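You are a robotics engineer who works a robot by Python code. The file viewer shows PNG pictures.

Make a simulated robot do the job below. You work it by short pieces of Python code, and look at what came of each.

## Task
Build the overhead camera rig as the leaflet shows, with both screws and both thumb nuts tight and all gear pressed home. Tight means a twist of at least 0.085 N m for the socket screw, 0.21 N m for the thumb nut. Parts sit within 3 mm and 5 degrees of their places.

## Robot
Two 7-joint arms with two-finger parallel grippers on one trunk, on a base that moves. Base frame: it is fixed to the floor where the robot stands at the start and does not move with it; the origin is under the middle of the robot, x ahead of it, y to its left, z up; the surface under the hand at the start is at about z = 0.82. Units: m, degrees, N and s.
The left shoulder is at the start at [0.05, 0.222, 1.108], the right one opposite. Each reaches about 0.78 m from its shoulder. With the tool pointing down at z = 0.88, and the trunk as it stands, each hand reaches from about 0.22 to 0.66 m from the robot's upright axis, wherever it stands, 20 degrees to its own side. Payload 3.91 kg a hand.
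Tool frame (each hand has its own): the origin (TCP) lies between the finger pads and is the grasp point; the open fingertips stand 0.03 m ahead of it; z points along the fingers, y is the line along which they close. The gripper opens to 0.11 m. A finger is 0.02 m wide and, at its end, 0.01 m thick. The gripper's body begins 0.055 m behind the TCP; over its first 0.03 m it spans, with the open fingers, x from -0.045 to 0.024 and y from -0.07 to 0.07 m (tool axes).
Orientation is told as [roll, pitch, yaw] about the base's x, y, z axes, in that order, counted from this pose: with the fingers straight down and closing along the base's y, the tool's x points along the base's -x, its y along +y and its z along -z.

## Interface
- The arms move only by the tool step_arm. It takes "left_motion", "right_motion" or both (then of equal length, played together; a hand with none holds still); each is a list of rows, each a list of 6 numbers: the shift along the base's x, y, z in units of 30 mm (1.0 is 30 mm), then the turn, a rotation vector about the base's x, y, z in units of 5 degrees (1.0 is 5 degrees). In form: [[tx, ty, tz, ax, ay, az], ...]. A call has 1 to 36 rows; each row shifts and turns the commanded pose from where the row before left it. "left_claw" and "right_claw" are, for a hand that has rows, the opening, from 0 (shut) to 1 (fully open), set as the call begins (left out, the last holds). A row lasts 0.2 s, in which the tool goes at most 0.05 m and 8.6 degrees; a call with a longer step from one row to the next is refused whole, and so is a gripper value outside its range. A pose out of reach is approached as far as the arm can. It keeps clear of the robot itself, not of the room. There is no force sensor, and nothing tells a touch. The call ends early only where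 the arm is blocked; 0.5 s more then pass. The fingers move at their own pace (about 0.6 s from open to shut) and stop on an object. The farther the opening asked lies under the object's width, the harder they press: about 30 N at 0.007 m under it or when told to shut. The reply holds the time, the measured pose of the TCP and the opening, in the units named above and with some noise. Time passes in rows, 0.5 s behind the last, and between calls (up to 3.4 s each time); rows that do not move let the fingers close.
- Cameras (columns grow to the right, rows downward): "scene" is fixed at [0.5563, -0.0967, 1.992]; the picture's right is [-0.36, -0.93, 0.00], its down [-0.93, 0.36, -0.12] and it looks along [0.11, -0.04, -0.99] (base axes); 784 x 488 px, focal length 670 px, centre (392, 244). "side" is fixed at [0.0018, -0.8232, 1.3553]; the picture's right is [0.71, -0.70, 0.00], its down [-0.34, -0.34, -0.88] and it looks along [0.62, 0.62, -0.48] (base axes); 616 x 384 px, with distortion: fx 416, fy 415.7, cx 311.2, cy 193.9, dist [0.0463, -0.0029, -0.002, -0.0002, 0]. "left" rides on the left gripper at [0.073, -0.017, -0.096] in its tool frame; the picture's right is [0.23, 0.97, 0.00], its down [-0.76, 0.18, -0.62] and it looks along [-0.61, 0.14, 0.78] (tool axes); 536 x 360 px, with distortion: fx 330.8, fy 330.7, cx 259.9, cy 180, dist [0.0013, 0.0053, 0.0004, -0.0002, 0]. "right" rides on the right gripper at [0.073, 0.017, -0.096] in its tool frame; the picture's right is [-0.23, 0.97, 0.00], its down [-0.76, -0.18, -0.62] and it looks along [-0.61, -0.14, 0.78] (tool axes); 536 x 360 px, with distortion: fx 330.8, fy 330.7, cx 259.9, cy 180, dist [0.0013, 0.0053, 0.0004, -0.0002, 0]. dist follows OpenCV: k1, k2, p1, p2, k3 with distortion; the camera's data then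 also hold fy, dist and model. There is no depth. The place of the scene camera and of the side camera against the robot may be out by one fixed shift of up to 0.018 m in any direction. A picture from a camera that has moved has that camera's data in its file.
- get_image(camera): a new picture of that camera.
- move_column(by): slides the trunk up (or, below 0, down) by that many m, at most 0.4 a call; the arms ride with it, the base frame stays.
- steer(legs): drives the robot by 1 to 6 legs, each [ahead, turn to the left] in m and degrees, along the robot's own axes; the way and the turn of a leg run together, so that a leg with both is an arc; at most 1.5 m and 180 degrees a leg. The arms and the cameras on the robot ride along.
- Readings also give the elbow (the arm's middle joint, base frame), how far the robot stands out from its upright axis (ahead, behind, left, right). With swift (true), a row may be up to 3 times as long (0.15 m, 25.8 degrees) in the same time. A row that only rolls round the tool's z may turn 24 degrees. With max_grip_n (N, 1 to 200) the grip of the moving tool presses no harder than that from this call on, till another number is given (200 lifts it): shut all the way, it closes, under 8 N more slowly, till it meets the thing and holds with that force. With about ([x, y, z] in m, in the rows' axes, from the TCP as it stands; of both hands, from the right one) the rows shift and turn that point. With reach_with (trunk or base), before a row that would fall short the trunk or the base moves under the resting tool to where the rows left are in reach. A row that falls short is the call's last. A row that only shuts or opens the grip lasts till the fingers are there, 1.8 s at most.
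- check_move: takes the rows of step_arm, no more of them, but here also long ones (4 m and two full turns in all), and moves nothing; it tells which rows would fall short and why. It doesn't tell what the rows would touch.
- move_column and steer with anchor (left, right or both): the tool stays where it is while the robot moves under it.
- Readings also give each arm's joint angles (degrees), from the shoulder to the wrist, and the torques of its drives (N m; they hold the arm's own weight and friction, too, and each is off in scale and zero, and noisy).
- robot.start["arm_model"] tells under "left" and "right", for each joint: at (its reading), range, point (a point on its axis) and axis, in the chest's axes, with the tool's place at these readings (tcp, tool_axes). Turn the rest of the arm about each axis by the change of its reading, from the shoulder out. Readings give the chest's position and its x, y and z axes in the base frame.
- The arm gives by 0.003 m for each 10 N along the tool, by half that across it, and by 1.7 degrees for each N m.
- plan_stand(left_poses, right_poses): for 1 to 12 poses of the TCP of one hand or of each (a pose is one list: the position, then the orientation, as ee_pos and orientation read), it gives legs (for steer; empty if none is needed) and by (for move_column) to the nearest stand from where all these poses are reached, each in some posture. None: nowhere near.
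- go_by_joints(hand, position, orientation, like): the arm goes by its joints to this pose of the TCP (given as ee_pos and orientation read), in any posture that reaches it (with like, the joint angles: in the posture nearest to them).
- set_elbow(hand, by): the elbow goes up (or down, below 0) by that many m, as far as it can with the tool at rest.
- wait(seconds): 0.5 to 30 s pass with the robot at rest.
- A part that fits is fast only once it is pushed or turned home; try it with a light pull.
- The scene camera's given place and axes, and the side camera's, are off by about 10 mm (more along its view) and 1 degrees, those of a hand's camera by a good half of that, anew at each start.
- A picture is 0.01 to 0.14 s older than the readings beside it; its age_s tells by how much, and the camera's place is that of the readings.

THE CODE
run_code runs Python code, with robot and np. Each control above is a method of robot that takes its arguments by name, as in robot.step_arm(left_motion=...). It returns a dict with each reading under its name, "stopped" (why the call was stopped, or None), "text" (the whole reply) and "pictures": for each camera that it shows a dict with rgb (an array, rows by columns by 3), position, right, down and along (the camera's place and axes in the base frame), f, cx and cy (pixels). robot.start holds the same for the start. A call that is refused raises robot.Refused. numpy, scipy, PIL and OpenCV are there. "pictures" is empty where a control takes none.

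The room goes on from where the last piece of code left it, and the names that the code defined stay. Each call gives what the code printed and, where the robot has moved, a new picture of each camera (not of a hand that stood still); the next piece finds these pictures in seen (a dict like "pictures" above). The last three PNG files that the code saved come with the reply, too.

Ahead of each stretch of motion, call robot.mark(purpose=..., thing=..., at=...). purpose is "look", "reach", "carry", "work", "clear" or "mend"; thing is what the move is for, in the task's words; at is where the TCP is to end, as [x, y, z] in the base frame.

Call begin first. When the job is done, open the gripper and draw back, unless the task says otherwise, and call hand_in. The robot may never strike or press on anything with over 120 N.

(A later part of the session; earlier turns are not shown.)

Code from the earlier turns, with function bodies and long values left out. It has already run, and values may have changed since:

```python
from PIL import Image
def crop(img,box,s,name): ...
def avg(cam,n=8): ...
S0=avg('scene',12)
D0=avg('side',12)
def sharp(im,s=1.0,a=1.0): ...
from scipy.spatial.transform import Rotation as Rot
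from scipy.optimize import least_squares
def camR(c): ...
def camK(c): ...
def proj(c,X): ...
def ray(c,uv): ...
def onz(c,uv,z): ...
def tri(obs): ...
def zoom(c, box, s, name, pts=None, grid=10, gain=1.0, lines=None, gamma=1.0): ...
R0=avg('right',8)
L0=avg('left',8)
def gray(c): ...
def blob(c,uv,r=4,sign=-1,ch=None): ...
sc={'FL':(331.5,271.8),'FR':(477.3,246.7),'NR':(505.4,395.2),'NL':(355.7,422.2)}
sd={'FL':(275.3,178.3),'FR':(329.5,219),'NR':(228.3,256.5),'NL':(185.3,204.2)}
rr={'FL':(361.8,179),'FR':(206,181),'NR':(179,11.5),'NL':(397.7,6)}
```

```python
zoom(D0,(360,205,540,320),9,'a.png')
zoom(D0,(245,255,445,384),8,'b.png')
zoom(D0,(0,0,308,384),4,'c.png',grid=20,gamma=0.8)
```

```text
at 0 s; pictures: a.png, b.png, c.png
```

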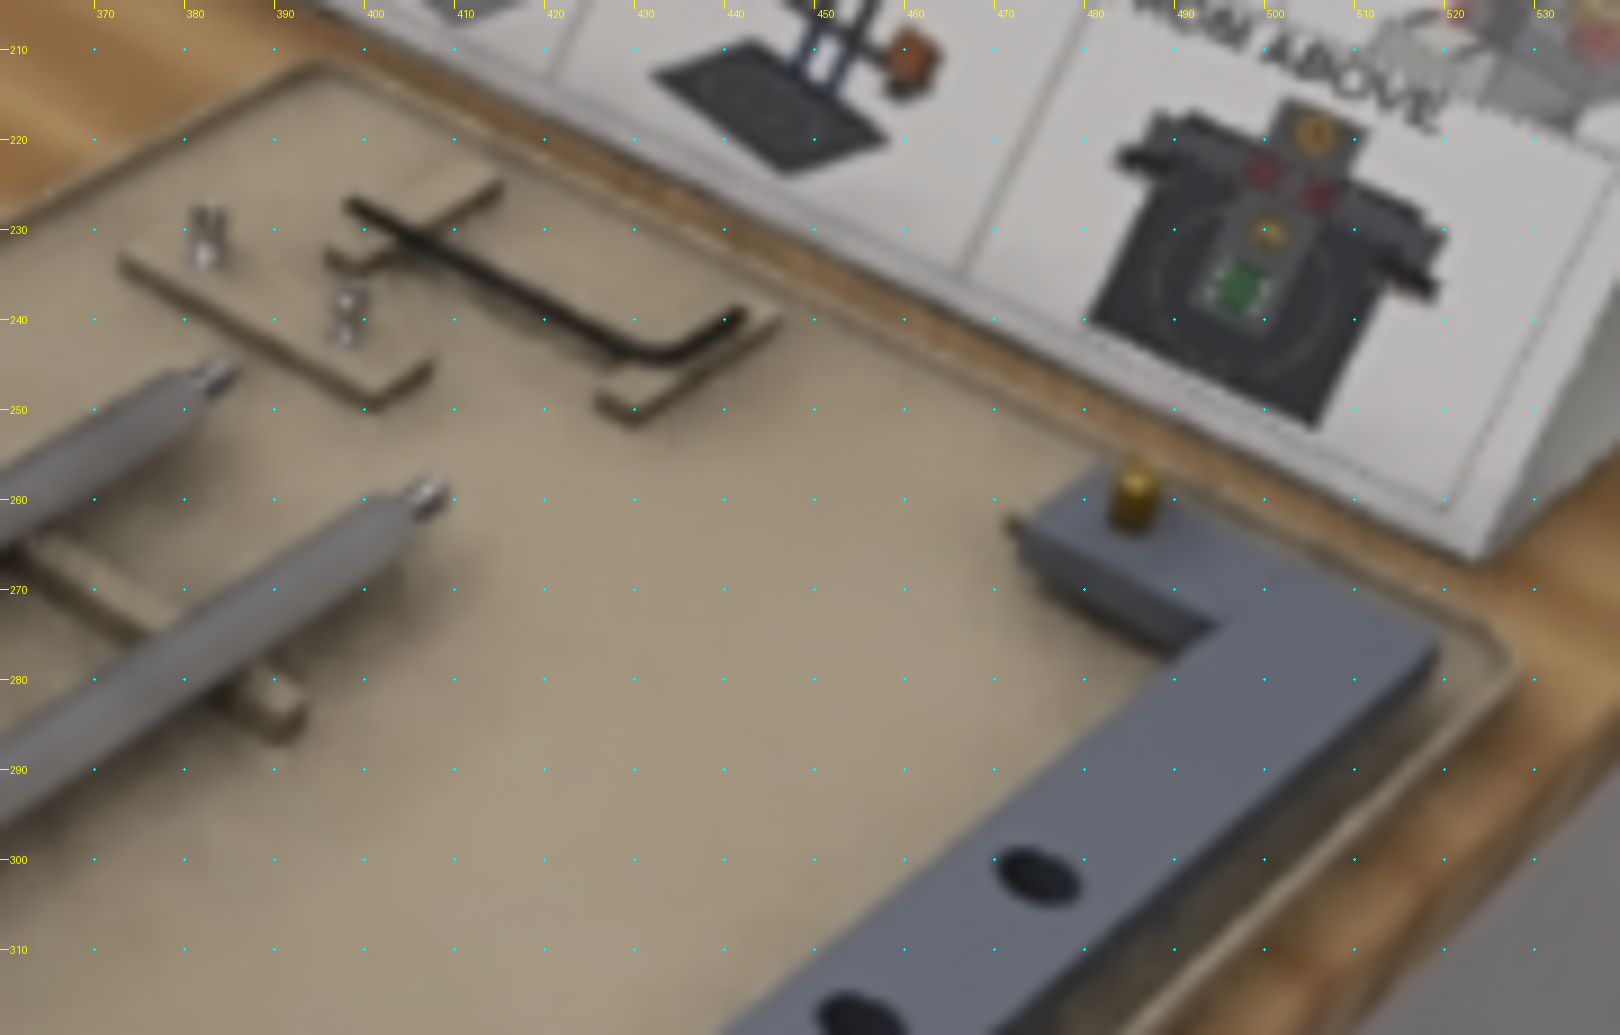

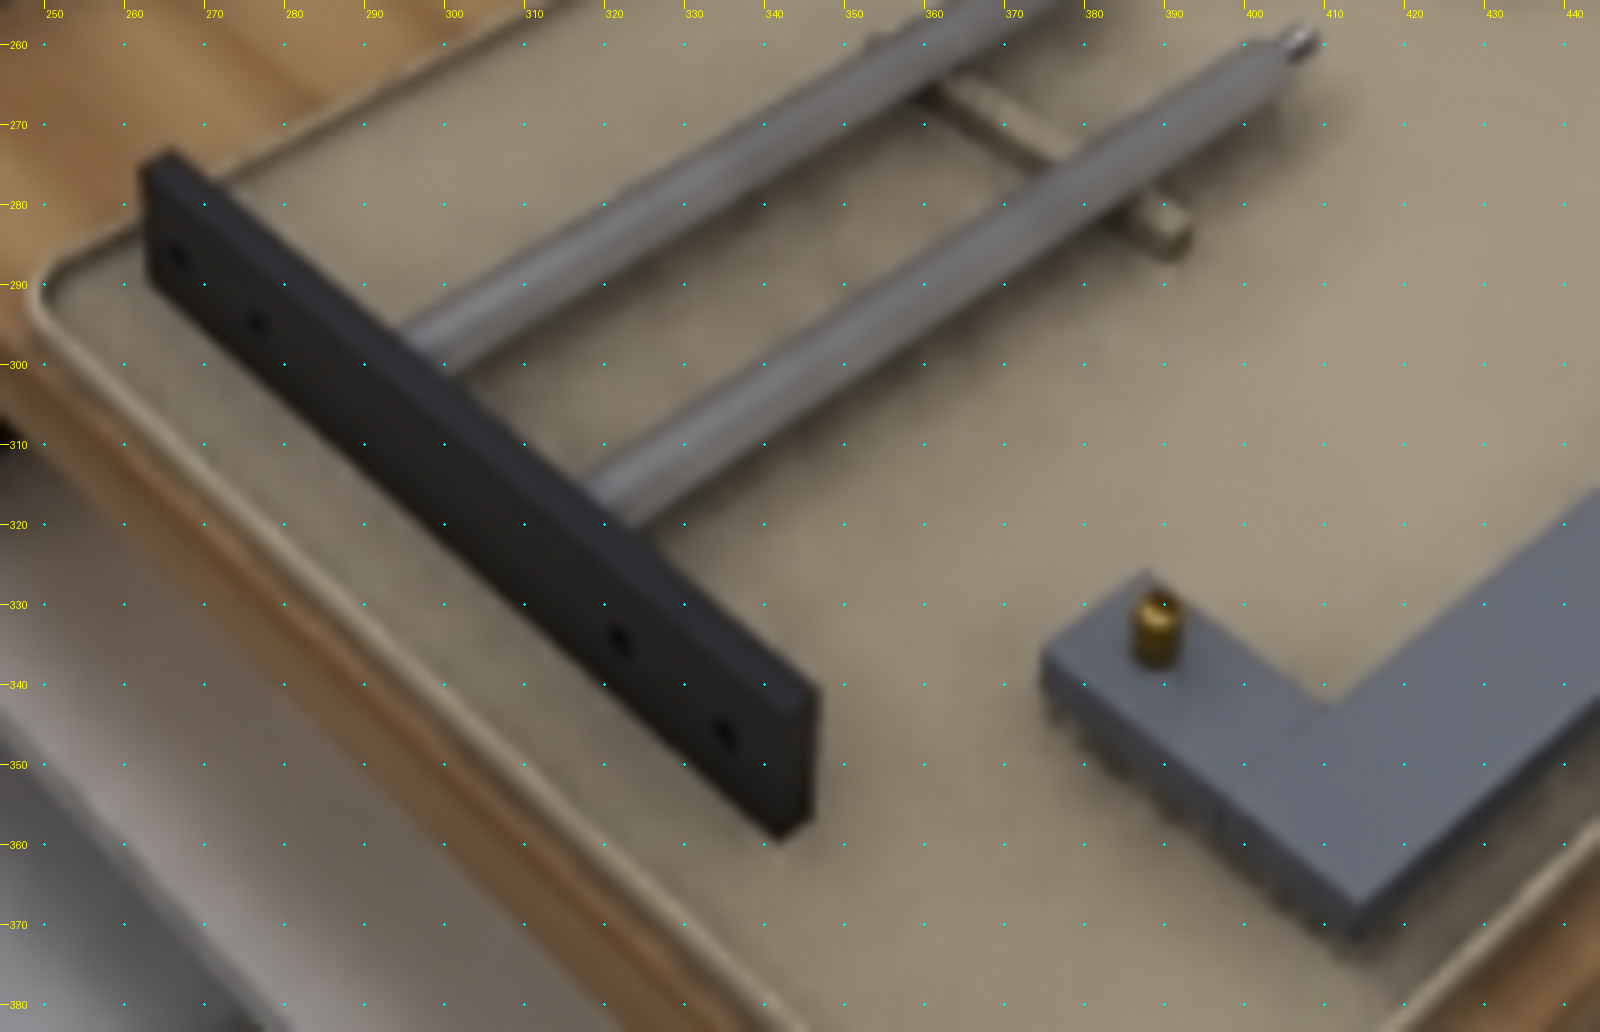

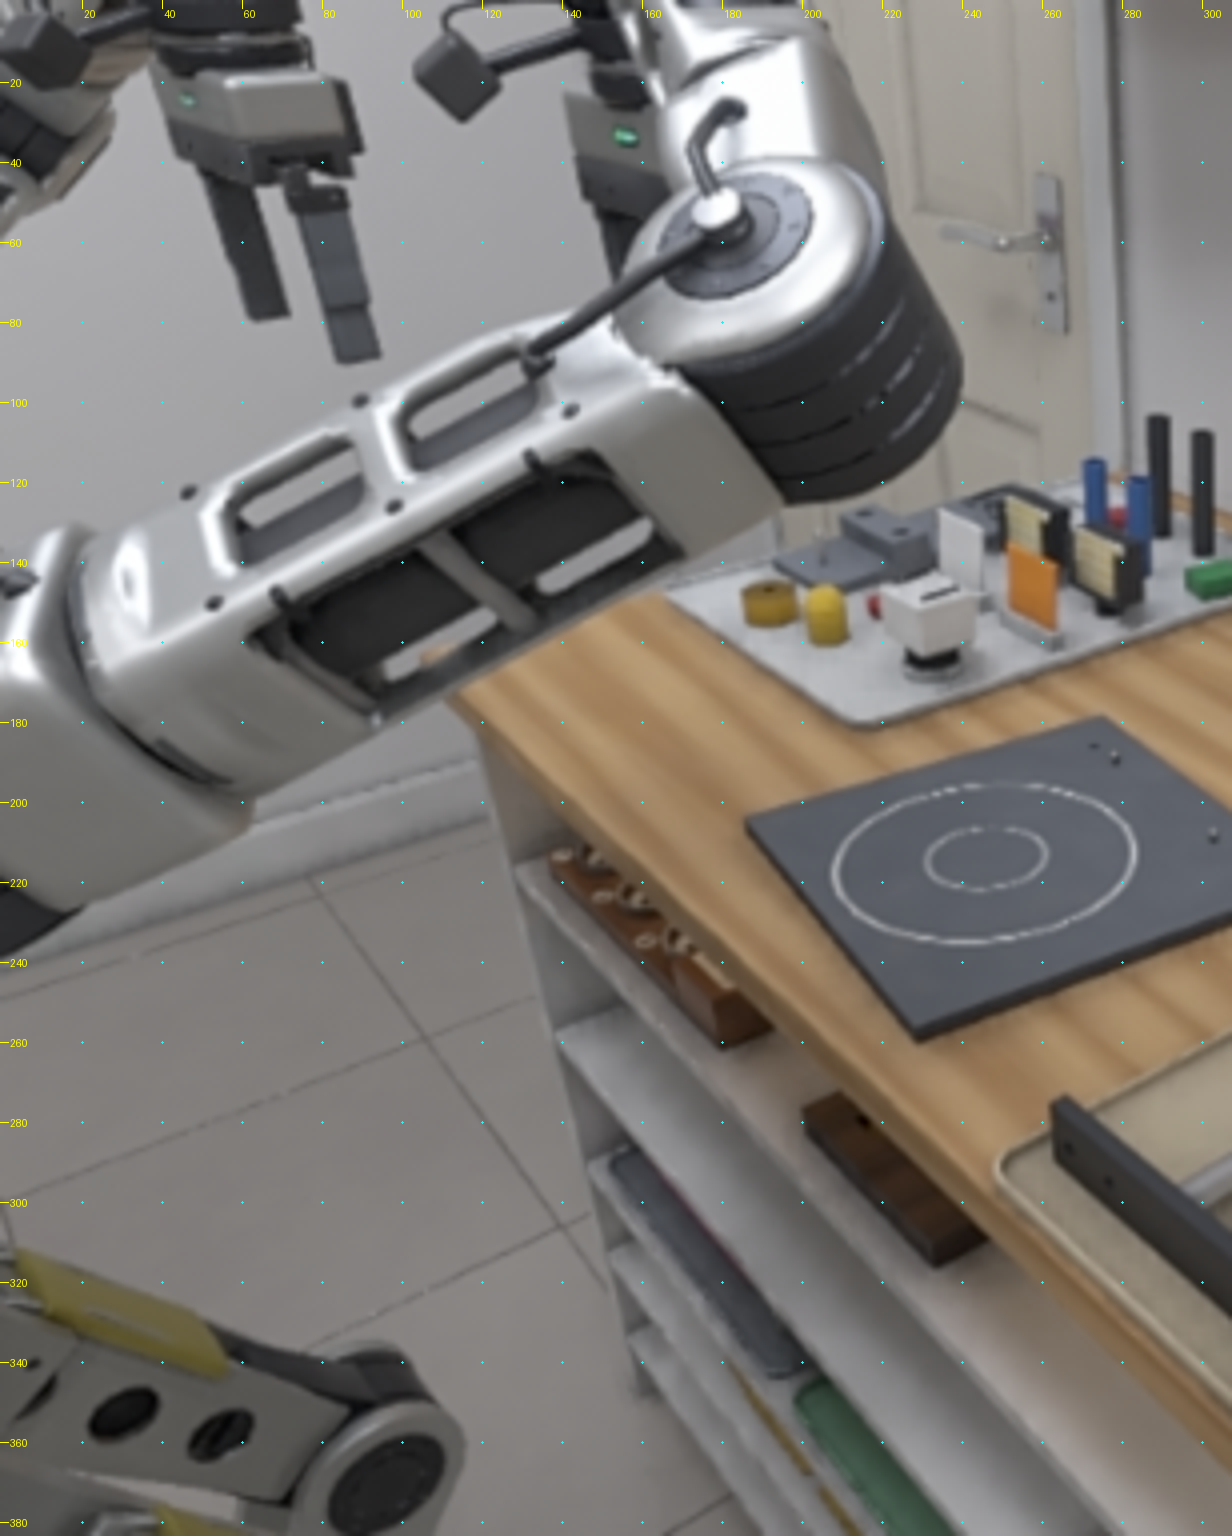

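```python
R_DOWN=np.diag([-1.,1,-1])
def Rori(o): return Rot.from_euler('xyz',o,degrees=True).as_matrix()@R_DOWN
def ori(R): return Rot.from_matrix(R@R_DOWN.T).as_euler('xyz',degrees=True)
am=robot.start['arm_model']
for h,c in (('right',R0),('left',L0)):
    Rt=Rori(robot.start[h+'_orientation']); pt=np.array(robot.start[h+'_ee_pos'])
    print(h,Rt.T@(c['position']-pt)); print(Rt.T@camR(c))
    tips=[[sx*0.01,sy*0.055,0.03] for sy in(1,-1) for sx in (1,-1)]
    uv=proj(c,pt+np.array(tips)@Rt.T); print(uv)
    c['tipuv']=uv
i1=zoom(R0,(105,105,185,185),9,None,pts=R0['tipuv'],gamma=0.6); i2=zoom(R0,(370,50,450,130),9,None,pts=R0['tipuv'],gamma=0.6)
i3=zoom(L0,(105,65,185,145),9,None,pts=L0['tipuv'],gamma=0.6); i4=zoom(L0,(355,115,435,195),9,None,pts=L0['tipuv'],gamma=0.6)
def tile(ims,name,cols=2):
    w=max(i.width for i in ims);h=max(i.height for i in ims); rows=(len(ims)+cols-1)//cols
    o=Image.new('RGB',(w*cols,h*rows))
    for k,i in enumerate(ims): o.paste(i,((k%cols)*w,(k//cols)*h))
    o.save(name)
tile([i1,i2,i3,i4],'a.png')
print(robot.start['text'])
```

```text
right [ 0.0727  0.0162 -0.0946]
[[-0.2273 -0.7613 -0.6072]
 [ 0.9738 -0.1777 -0.1417]
 [ 0.     -0.6235  0.7818]]
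[[392.2789  86.2117]
 [391.5383 129.6672]
 [134.5864 140.6507]
 [153.7858 175.6181]]
left [ 0.0732 -0.0165 -0.0965]
[[ 0.2286 -0.7601 -0.6082]
 [ 0.9735  0.1791  0.1421]
 [ 0.0009 -0.6246  0.7809]]
[[384.0074 139.2185]
 [365.0586 173.8429]
 [129.7064  84.8812]
 [130.2124 127.8835]]
t: 0.0
left_ee_pos: [0.3045, 0.1559, 1.16]
left_orientation: [0.0, 0.1, 0.0]
left_opening: 0.11
left_joint angles: [116.3, 41.9, -69.1, 112.7, 126.1, -114.9, 82.9]
left_joint torques: [8.99, -1.62, 4.49, -3.7, -0.09, 0.02, -0.01]
left_elbow: [0.2569, 0.4057, 1.2183]
right_ee_pos: [0.3874, -0.1138, 1.1662]
right_orientation: [0.0, 0.0, 0.1]
right_opening: 0.11
right_joint angles: [115.9, 30.0, -75.7, 93.0, -63.9, 114.4, -108.3]
right_joint torques: [10.73, 0.34, 6.06, -1.73, 0.19, -0.07, -0.06]
right_elbow: [0.289, -0.3546, 1.2308]
trunk travel left (down, up): [-0.35, 0.132]
robot x, y, heading: [0.0015, 0.0024, 0.2]
stands out: [0.432, 0.293, 0.474, 0.421]
chest position: [0.0003, -0.0002, 1.1081]
chest axes: [[1.0, 0.0, 0.0], [0.0, 1.0, 0.0], [0.0, 0.0, 1.0]]
at 0 s; pictures: a.png
```

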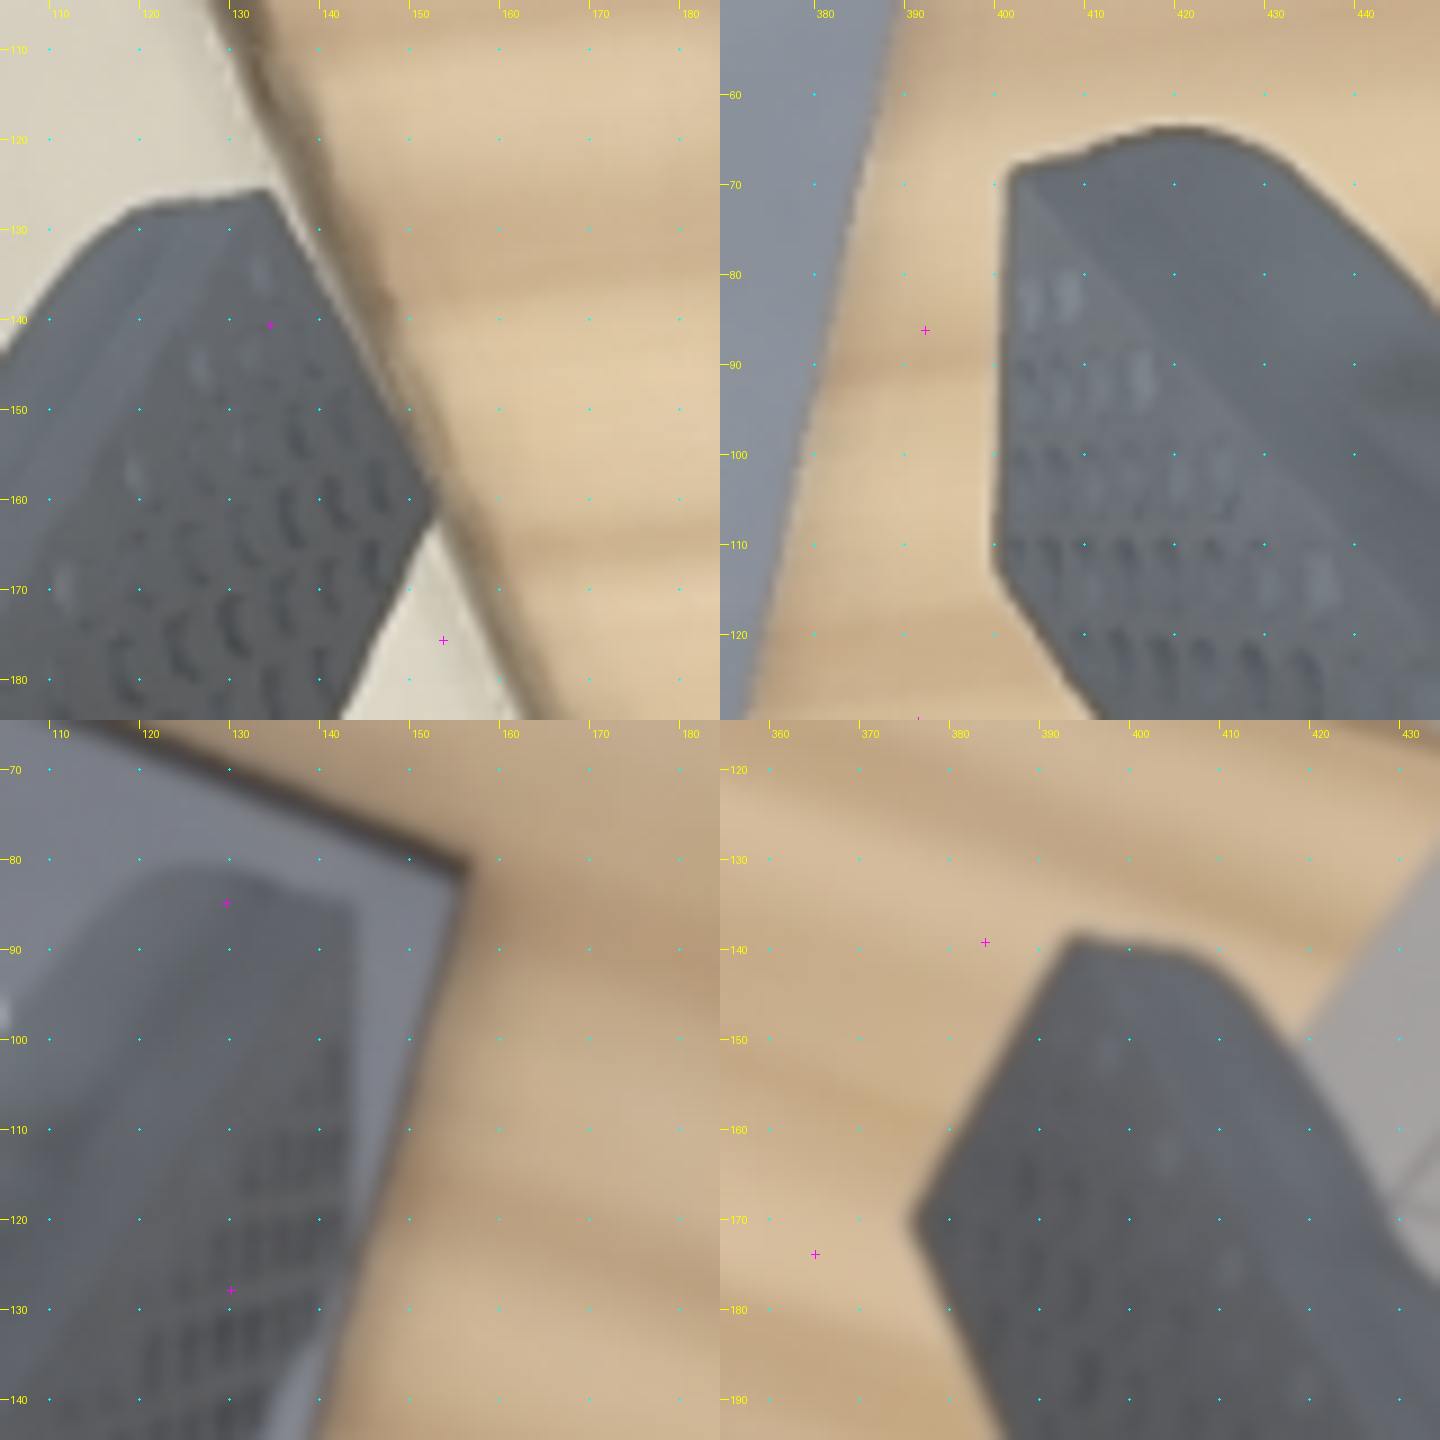

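```python
def orth(R):
    u,s,vt=np.linalg.svd(R); return u@vt
def rv(v): return Rot.from_rotvec(v).as_matrix()
# nominal hand-eye
def he_nom(h):
    s=1 if h=='right' else -1
    p=np.array([0.0728,0.0168*s,-0.0957]); 
    a=np.array([-0.6075,-0.1415*s,0.7816]); a/=np.linalg.norm(a)
    r=np.array([-0.227*s,0.974,0]); r-=a*(r@a); r/=np.linalg.norm(r)
    return p,np.array([r,np.cross(a,r),a]).T
CAL={k:np.zeros(6) for k in('scene','side','left','right')}
NOM={'scene':S0,'side':D0,'left':L0,'right':R0}
def mk(name,p,R,src=None):
    c={k:v for k,v in NOM[name].items() if k in('f','fy','cx','cy','dist')}
    c.update(position=p,right=R[:,0],down=R[:,1],along=R[:,2],name=name)
    if src is not None:
        for k in('rgb','fl'):
            if k in src: c[k]=src[k]
    return c
def he(h,cal=None):
    cal=CAL[h] if cal is None else cal
    p,R=he_nom(h); return p+cal[:3],R@rv(cal[3:])
def fixcam(name,cal=None,src=None):
    cal=CAL[name] if cal is None else cal
    return mk(name,NOM[name]['position']+cal[:3],camR(NOM[name])@rv(cal[3:]),src)
def handcam(h,pt,Rt,cal=None,src=None):
    p,R=he(h,cal); return mk(h,pt+Rt@p,Rt@R,src)
VIEWS={'S':dict(cam='scene'),'D':dict(cam='side'),
 'R0':dict(cam='right',p=np.array([0.387,-0.1142,1.1663]),R=R_DOWN.copy(),sp=0.0004,sr=0.001),
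 'L0':dict(cam='left',p=np.array([0.3044,0.1547,1.1603]),R=R_DOWN.copy(),sp=0.0004,sr=0.001)}
OBS=[]
def ob(name,sig=0.5,**kw):
    for v,uv in kw.items(): OBS.append((name,v,np.array(uv,float),sig))
for k in sc: ob(k,0.25 if k[0]=='h' else 0.5,S=sc[k],D=sd[k],R0=rr[k])
ob('NL',0.7,L0=(156.3,82)); ob('FL',0.7,L0=(121,208))
ob('headh1',S=(97.6,315.7),D=(215.6,127.9)); ob('headh2',S=(131.7,305.2),D=(224.6,132.4))
ob('cw',S=(163.3,377.1),D=(191.6,146.9),L0=(306.6,220.9))
ob('nut1',S=(185.7,327.1),L0=(264.7,235.8))
ob('barh1',0.3,S=blob(S0,(685.3,186.5),7),D=blob(D0,(474.9,301.9),7)); ob('barh2',0.3,S=blob(S0,(697,219),7),D=blob(D0,(455.1,318.3),7))
ob('barNo',S=(730.8,288.5),D=(414.3,367.8)); ob('barFo',S=(668.5,115.3),D=(519.3,276.3)); ob('barNi',S=(707,276),D=(410.5,343))
ob('barNa1',S=(687.8,301.3),D=(374.5,336)); ob('barNa2',S=(681.8,283.7),D=(387.8,325.5))
ob('ft1',S=(578.8,375.6),D=(261.8,275.5)); ob('ft2',S=(577.3,370),D=(265.8,273)); ob('ft3',S=(697.8,337.8),D=(342.5,344)); ob('ft4',S=(696.3,332.5),D=(347,340.6))
ob('ft1',1,R0=(71,35.5)); ob('ft2',1,R0=(73.5,42.5))
ob('tip1',1,S=(567.6,215.3),D=(384.8,245.5)); ob('tip2',1,S=(600.4,205.3),D=(408.3,259))
ob('keyL',0.7,S=(532.5,175.3),D=(398,227)); ob('keyS',0.7,S=(576.4,142.2),D=(442,239.3))
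ob('scr1',0.7,S=(537,199.5),D=(382.7,228.2)); ob('scr2',0.7,S=(561,192.4),D=(398.3,236.8))
ob('blue1',S=(141.8,204.7),D=(273,114.6)); ob('blue2',S=(176.9,194),D=(284,119.3))
ob('blk1',S=(125.4,161.3),D=(289.2,103.8)); ob('blk2',S=(160.9,150.8),D=(300.1,107.7)); ob('mast',S=(203.6,144),D=(312.5,119.6))
ob('or1',S=(211.5,272.8),D=(251.3,135.3)); ob('or2',S=(247.5,262.2),D=(264,140.5)); ob('wh1',S=(153.3,290.6),D=(234,126.8)); ob('wh2',S=(189.6,279.7),D=(245,131.8))
GROUPS={'plate':['FL','FR','NR','NL','hL','hR'],'bar':['barh1','barh2','barNo','barFo','barNi','barNa1','barNa2'],'blue':['blue1','blue2'],'blk':['blk1','blk2'],'filt':['or1','or2','wh1','wh2'],'headh':['headh1','headh2']}
# tool-frame observations: (hand, (sx, y_signed), uv, sigma)
TOBS=[('right',(1,0.055),(401.6,68),.5),('right',(-1,0.055),(399.8,113),.7),('right',(1,-0.055),(134.4,125.4),.5),('right',(-1,-0.055),(153,161),.7),
('left',(1,0.055),(393.3,138),.7),('left',(-1,0.055),(375.3,170.5),.9),('left',(1,-0.055),(144,85),.7),('left',(-1,-0.055),(143.5,126),1.5)]
PTS={}; TG=np.array([0.01,0,0.03])
def viewcam(v,cal=None,dp=np.zeros(6)):
    cal=CAL if cal is None else cal
    V=VIEWS[v]
    if 'p' in V: return handcam(V['cam'],V['p']+dp[:3],rv(dp[3:])@V['R'],cal[V['cam']])
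    return fixcam(V['cam'],cal[V['cam']])
def fproj(name,p,R,X):
    c=NOM[name]; q=(X-p)@R; x=q[:,0]/q[:,2]; y=q[:,1]/q[:,2]
    if 'dist' in c:
        k1,k2,p1,p2,k3=c['dist']; r2=x*x+y*y; d=1+k1*r2+k2*r2*r2
        x,y=x*d+2*p1*x*y+p2*(r2+2*x*x), y*d+p1*(r2+2*y*y)+2*p2*x*y
    return np.stack([x*c['f']+c['cx'],y*c.get('fy',c['f'])+c['cy']],1)
EXTRA=[]
def BA(verbose=True):
    global TG,COV
    names=sorted({o[0] for o in OBS}); hv=[v for v in VIEWS if 'p' in VIEWS[v] and any(o[1]==v for o in OBS)]
    for n in names:
        if n not in PTS:
            oo=[(viewcam(o[1]),o[2]) for o in OBS if o[0]==n]
            PTS[n]=tri(oo)[0] if len(oo)>1 else onz(oo[0][0],oo[0][1],0.83)
    cn=list(CAL); idx={n:i for i,n in enumerate(names)}
    x0=np.concatenate([CAL[k] for k in cn]+[TG]+[VIEWS[v].get('dp',np.zeros(6)) for v in hv]+[PTS[n] for n in names])
    byv={}
    for o in OBS: byv.setdefault(o[1],[]).append(o)
    byv={v:(np.array([idx[o[0]] for o in L]),np.array([o[2] for o in L]),np.array([o[3] for o in L]),[o[0] for o in L]) for v,L in byv.items()}
    NR={k:camR(NOM[k]) for k in('scene','side')}
    def un(x):
        cal={k:x[6*i:6*i+6] for i,k in enumerate(cn)}; tg=x[24:27]; dp={v:x[27+6*i:33+6*i] for i,v in enumerate(hv)}
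        return cal,tg,dp,x[27+6*len(hv):].reshape(-1,3)
    def res(x,rep=False):
        cal,tg,dp,X=un(x); r=[]; H={h:he(h,cal[h]) for h in('left','right')}
        for v,(ii,uv,sg,nn) in byv.items():
            V=VIEWS[v]; k=V['cam']
            if 'p' in V:
                Rt=rv(dp[v][3:])@V['R']; p=V['p']+dp[v][:3]+Rt@H[k][0]; R=Rt@H[k][1]
            else: p=NOM[k]['position']+cal[k][:3]; R=NR[k]@rv(cal[k][3:])
            e=fproj(k,p,R,X[ii])-uv; r.append((e/sg[:,None]).ravel())
            if rep:
                print(v,'rms %.2f'%np.sqrt((e**2).mean()),[(n,np.round(a,1).tolist()) for n,a,s in zip(nn,e,sg) if np.abs(a).max()>2*s], (np.round(dp[v][:3]*1000,1),np.round(np.degrees(dp[v][3:]),2)) if v in dp else '')
        for h,(sx,y),uv,sg in TOBS:
            e=fproj(h,H[h][0],H[h][1],np.array([[sx*tg[0],y+np.sign(y)*tg[1],tg[2]]]))[0]-uv; r.append(e/sg)
            if rep and np.abs(e).max()>1.5*sg: print('tip',h,sx,y,e)
        r.append((tg-[0.01,0,0.03])/[0.0005,0.0005,0.0005])
        for k in cn:
            r.append(cal[k][:3]/(0.015 if k in('scene','side') else 0.005)); r.append(cal[k][3:]/np.radians(1.0 if k in('scene','side') else 0.6))
        for v in hv: r.append(dp[v][:3]/VIEWS[v]['sp']); r.append(dp[v][3:]/VIEWS[v]['sr'])
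        for g,L in GROUPS.items():
            z=np.array([X[idx[n],2] for n in L if n in idx]); r.append((z-z.mean())/0.0002)
        P_={n:X[i] for n,i in idx.items()}
        for f in EXTRA: r.append(np.atleast_1d(f(P_)))
        return np.concatenate(r)
    s=least_squares(res,x0,x_scale=0.001,loss='soft_l1',f_scale=2.0,max_nfev=30)
    cal,TG,dp,X=un(s.x)
    for k in cn: CAL[k]=cal[k].copy()
    for v in hv: VIEWS[v]['dp']=dp[v].copy()
    for n in names: PTS[n]=X[idx[n]].copy()
    COV=np.linalg.pinv(s.jac.T@s.jac); sd_=np.sqrt(np.diag(COV)); sc_,_,_,sX=un(sd_)
    global SIG; SIG={n:sX[idx[n]] for n in names}
    if verbose:
        res(s.x,True)
        for k in cn: print(k,np.round(CAL[k][:3]*1000,1),np.round(np.degrees(CAL[k][3:]),2),'+-',np.round(sc_[k][:3]*1000,1),np.round(np.degrees(sc_[k][3:]),2))
        print('tipgeom',TG)
BA()
for n in PTS: print(n,PTS[n],np.round(SIG[n]*1000,1))
d=lambda a,b:np.linalg.norm(PTS[a]-PTS[b])
print(d('FL','FR'),d('FL','NL'),d('NL','NR'),d('FR','NR'),d('hL','hR'),d('barh1','barh2'),d('headh1','headh2'),d('tip1','tip2'),d('ft1','ft3'),d('barNo','barFo'))
```

```text
S rms 0.13 [] 
D rms 0.20 [('barFo', [-0.0, -1.2])] 
R0 rms 0.39 [] (array([-0.,  0., -0.]), array([-0.  ,  0.  , -0.01]))
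L0 rms 0.17 [] (array([ 0., -0.,  0.]), array([-0.  , -0.  ,  0.01]))
scene [ 6.1 -0.7  4.9] [ 0.18 -0.7   0.65] +- [7.  6.  7.5] [0.31 0.31 0.17]
side [ 7.5 -2.4  6.9] [-0.16  0.77  0.43] +- [4.3 8.  4. ] [0.19 0.19 0.17]
left [ 0.3 -4.6 -2.7] [-0.36 -0.11 -0.09] +- [0.9 1.  1.3] [0.29 0.33 0.17]
right [-7.9 -2.6  0.8] [ 0.19 -0.44 -0.3 ] +- [0.8 0.9 1.2] [0.28 0.32 0.13]
tipgeom [0.0096 0.0001 0.03  ]
FL [ 0.6918 -0.0172  0.8273] [4.4 2.2 4.4]
FR [ 0.6388 -0.2715  0.8273] [3.9 3.3 4.4]
NL [0.4373 0.0356 0.8273] [2.2 1.9 4.4]
NR [ 0.3849 -0.2182  0.8273] [1.9 2.5 4.4]
barFo [ 0.7289 -0.6738  0.8398] [4.7 7.  4.5]
barNa1 [ 0.418  -0.568   0.8399] [2.4 5.7 4.5]
barNa2 [ 0.4499 -0.5708  0.8399] [2.5 5.7 4.5]
barNi [ 0.4457 -0.6165  0.8399] [2.6 6.1 4.5]
barNo [ 0.4109 -0.6451  0.8399] [2.4 6.4 4.5]
barh1 [ 0.6014 -0.6472  0.84  ] [3.6 6.5 4.5]
barh2 [ 0.5416 -0.6418  0.84  ] [3.1 6.4 4.5]
blk1 [0.9752 0.2242 0.9292] [7.4 3.6 4.3]
blk2 [0.9701 0.1642 0.9292] [7.2 3.2 4.3]
blue1 [0.9045 0.23   0.9051] [6.7 3.5 4.4]
blue2 [0.8998 0.1695 0.9051] [6.6 3.1 4.4]
cw [0.6287 0.3106 0.8456] [4.3 3.8 4.6]
ft1 [ 0.3749 -0.3417  0.856 ] [1.9 3.6 4.3]
ft2 [ 0.3837 -0.3429  0.857 ] [1.9 3.6 4.3]
ft3 [ 0.3586 -0.5511  0.8562] [2.1 5.4 4.5]
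ft4 [ 0.3677 -0.5522  0.8569] [2.2 5.5 4.5]
hL [ 0.6551 -0.0499  0.8274] [4.  2.1 4.4]
hR [ 0.6181 -0.2265  0.8274] [3.6 2.9 4.4]
headh1 [0.7665 0.3776 0.8561] [5.6 4.6 4.9]
headh2 [0.7618 0.3176 0.8561] [5.5 4.1 4.9]
keyL [ 0.7202 -0.4104  0.8304] [4.7 4.6 4.9]
keyS [ 0.7466 -0.5062  0.8302] [4.9 5.5 4.9]
mast [0.9637 0.0995 0.9047] [7.1 2.9 4.6]
nut1 [0.6952 0.2499 0.836 ] [4.8 3.4 5. ]
or1 [0.7574 0.1641 0.8894] [5.2 2.9 4.3]
or2 [0.7526 0.1019 0.8895] [5.1 2.6 4.3]
scr1 [ 0.6763 -0.3978  0.8422] [4.3 4.4 4.7]
scr2 [ 0.6724 -0.4415  0.8422] [4.2 4.8 4.7]
tip1 [ 0.6309 -0.4369  0.8385] [4.  4.8 5.1]
tip2 [ 0.6262 -0.4971  0.8382] [4.  5.3 5.1]
wh1 [0.7654 0.2642 0.8895] [5.4 3.6 4.3]
wh2 [0.7604 0.2018 0.8895] [5.3 3.1 4.3]
0.2597724421502982 0.25989729613433976 0.2591166137908657 0.2594193222153811 0.18046142785173092 0.06005175317209723 0.0601420669043481 0.06045863697172576 0.21002364722381361 0.31926626089156
at 0 s; pictures: none, as the robot has not moved
```

```python
dd=lambda P,a,b:np.linalg.norm(P[a]-P[b])
EXTRA=[lambda P:[(dd(P,'hL','hR')-0.18)/0.0002,(dd(P,'FL','FR')-0.26)/0.0005,(dd(P,'FL','NL')-0.26)/0.0005,(dd(P,'NL','NR')-0.26)/0.0005,(dd(P,'NR','FR')-0.26)/0.0005,(dd(P,'ft1','ft3')-0.21)/0.0007,(dd(P,'barNo','barFo')-0.32)/0.0007]]
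BA()
SC=fixcam('scene',src=S0); SD=fixcam('side',src=D0); RC=viewcam('R0'); LC=viewcam('L0')
print({k:PTS[k] for k in('hL','hR','NL','NR')})
zt=PTS['hL'][2]-0.01
print('table front right',onz(SC,(757.5,336),zt),'front',onz(SC,(330,473),zt),'front left',onz(LC,(440,120),zt),onz(SD,(110,173),zt),'back right',onz(SD,(584,236),zt),'back left',onz(SD,(279,118),zt))
print('leaflet',onz(SC,(424.5,159),zt),onz(SC,(646.5,92),zt),onz(SD,(368,191),zt),onz(SD,(524,267),zt))
for z in (1.3,1.4,1.5,1.6): print('shelf edge',z,onz(SC,(0,178),z),onz(SC,(300,82),z),onz(SC,(560,2),z), proj(SD,onz(SC,(560,2),z)),proj(SD,onz(SC,(0,178),z)))
d_=ray(SD,(97,372))[0]
for y in(-0.1,-0.07,-0.04): print('knee',SD['position']+d_*(y-SD['position'][1])/d_[1])
d_=ray(SD,(116,368))[0]
for y in(-0.1,-0.07,-0.04): print('knee front',SD['position']+d_*(y-SD['position'][1])/d_[1])
print('floor table',onz(SD,(159,348),0))
zoom(S0,(0,0,784,488),2,'a.png',grid=50)
zoom(D0,(0,0,616,384),2.5,'b.png',grid=50)
```

```text
S rms 0.13 [] 
D rms 0.21 [('barFo', [-0.0, -1.2])] 
R0 rms 0.42 [] (array([-0.,  0., -0.]), array([-0.  ,  0.01, -0.01]))
L0 rms 0.14 [] (array([ 0., -0.,  0.]), array([-0.  , -0.  ,  0.01]))
scene [ 6.6 -0.4  5. ] [ 0.15 -0.67  0.63] +- [6.6 5.5 2.2] [0.31 0.28 0.16]
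side [ 6.9 -3.2  6.7] [-0.16  0.77  0.41] +- [3.  3.  3.7] [0.19 0.18 0.17]
left [ 0.2 -4.6 -2.7] [-0.29 -0.1  -0.08] +- [0.9 0.9 1.3] [0.27 0.27 0.16]
right [-8.1 -2.5  0.7] [ 0.25 -0.49 -0.32] +- [0.8 0.9 1.2] [0.24 0.3  0.13]
tipgeom [0.0096 0.0001 0.03  ]
{'hL': array([ 0.6548, -0.0503,  0.8269]), 'hR': array([ 0.618 , -0.2266,  0.8268]), 'NL': array([0.4371, 0.0357, 0.8268]), 'NR': array([ 0.3845, -0.2187,  0.8268])}
table front right [ 0.3164 -0.6642  0.8169] front [0.3731 0.1082 0.8169] front left [0.4049 0.449  0.8169] [0.3879 0.3654 0.8169] back right [ 0.997  -0.7168  0.8169] back left [1.0661 0.3852 0.8169]
leaflet [ 0.8213 -0.246   0.8169] [ 0.7872 -0.6659  0.8169] [ 0.8295 -0.2419  0.8169] [ 0.7923 -0.6648  0.8169]
shelf edge 1.3 [0.8645 0.2434 1.3   ] [ 0.8444 -0.092   1.3   ] [ 0.8231 -0.3876  1.3   ] [[444.6078  -4.325 ]] [[253.0259 -16.4284]]
shelf edge 1.4 [0.8212 0.1946 1.4   ] [ 0.804  -0.0927  1.4   ] [ 0.7858 -0.3459  1.4   ] [[422.3758 -67.2854]] [[248.9905 -58.8523]]
shelf edge 1.5 [0.778  0.1457 1.5   ] [ 0.7636 -0.0934  1.5   ] [ 0.7485 -0.3042  1.5   ] [[ 397.1046 -140.1539]] [[ 243.9903 -111.0508]]
shelf edge 1.6 [0.7347 0.0969 1.6   ] [ 0.7232 -0.0942  1.6   ] [ 0.7112 -0.2626  1.6   ] [[ 367.8774 -225.9048]] [[ 237.6269 -176.9924]]
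knee [ 0.1187 -0.1     0.6127]
knee [ 0.1232 -0.07    0.5818]
knee [ 0.1278 -0.04    0.5508]
knee front [ 0.1532 -0.1     0.593 ]
knee front [ 0.1591 -0.07    0.5612]
knee front [ 0.1651 -0.04    0.5295]
floor table [0.4218 0.4295 0.    ]
at 0 s; pictures: a.png, b.png
```

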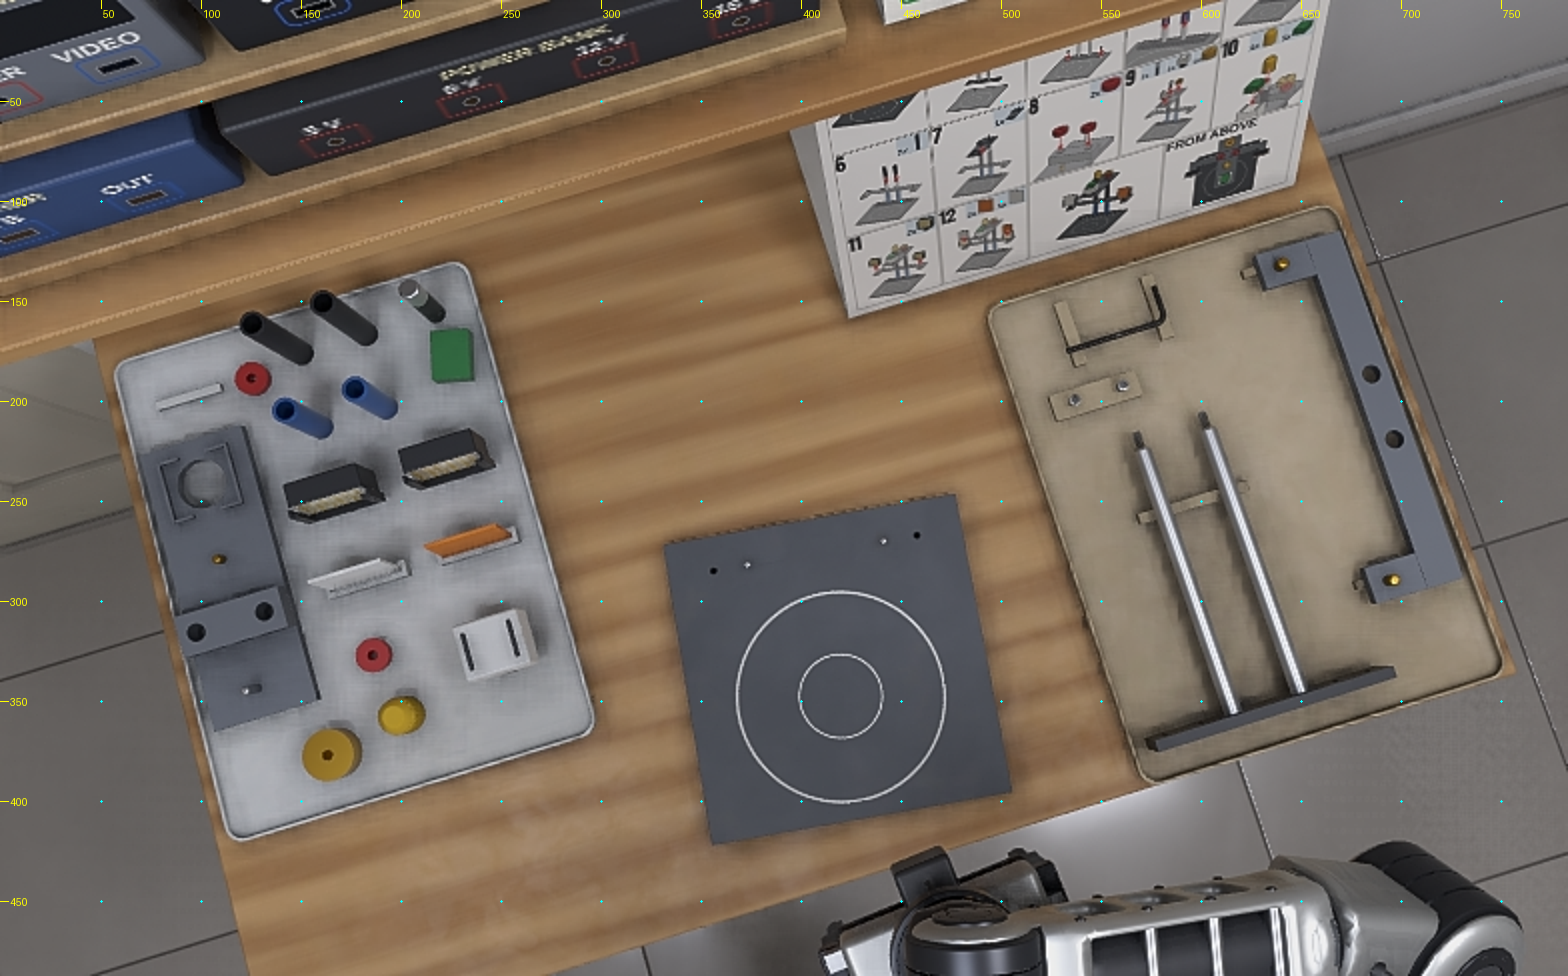

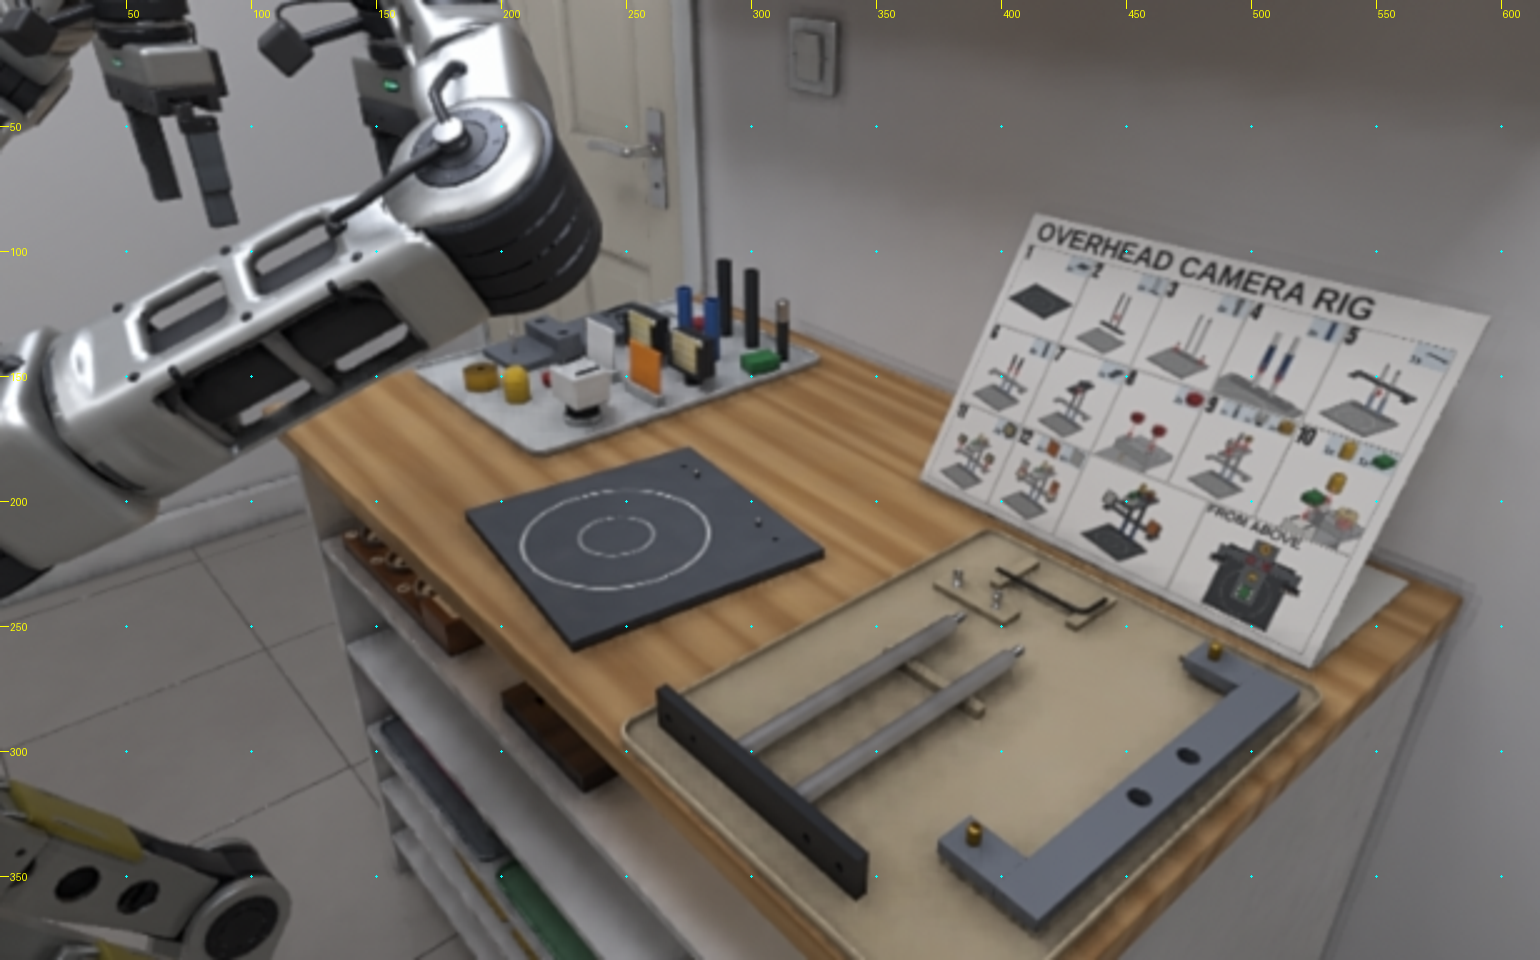

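```python
for z in (0,0.15,0.25,0.35): print(z,onz(SD,(120,383),z),onz(SD,(150,383),z))
for name,poses in [('blk down',[[0.975,0.224,0.92,0,0,0]]),('blk horiz',[[0.975,0.224,0.90,0,-80,0]]),('blk 45',[[0.975,0.224,0.91,0,-45,0]]),('blue horiz',[[0.90,0.23,0.89,0,-75,0]]),('blue 45',[[0.90,0.23,0.89,0,-45,0]]),('lamp',[[0.83,0.23,0.89,0,-30,0]]),('cam',[[0.68,0.14,0.88,0,0,0]]),('cam2',[[0.72,0.2,0.88,0,0,0]]),('cam3',[[0.76,0.2,0.88,0,0,0]]),('cam4',[[0.80,0.2,0.88,0,0,0]])]:
    try:
        r=robot.plan_stand(left_poses=poses); print(name,r['text'])
    except Exception as e: print(name,'ERR',e)
```

```text
0 [0.2472 0.3856 0.    ] [0.3221 0.3063 0.    ]
0.15 [0.2209 0.2521 0.15  ] [0.2876 0.1816 0.15  ]
0.25 [0.2034 0.1632 0.25  ] [0.2646 0.0984 0.25  ]
0.35 [0.1859 0.0742 0.35  ] [0.2416 0.0152 0.35  ]
blk down legs: [[0.0, 45.0], [1.0607, 0.0], [0.0, -135.0]]
by: 0.0
blk horiz legs: [[0.0, 63.4], [0.1677, 0.0], [0.0, -123.4]]
by: -0.2
blk 45 legs: [[0.0, 63.4], [0.1677, 0.0], [0.0, -123.4]]
by: 0.0
blue horiz legs: [[0.0, 45.0], [0.1061, 0.0], [0.0, -105.0]]
by: 0.0
blue 45 legs: [[0.0, 63.4], [0.1677, 0.0], [0.0, -123.4]]
by: -0.1
lamp legs: [[0.0, 45.0], [0.1061, 0.0], [0.0, -105.0]]
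by: 0.0
cam legs: [[0.075, 0.0], [0.0, -30.0]]
by: 0.0
cam2 legs: [[0.075, 0.0], [0.0, -60.0]]
by: 0.0
cam3 legs: [[0.0, 45.0], [0.1061, 0.0], [0.0, -105.0]]
by: 0.0
cam4 legs: [[0.0, 45.0], [0.1061, 0.0], [0.0, -105.0]]
by: 0.0
at 0 s; pictures: scene, side
```

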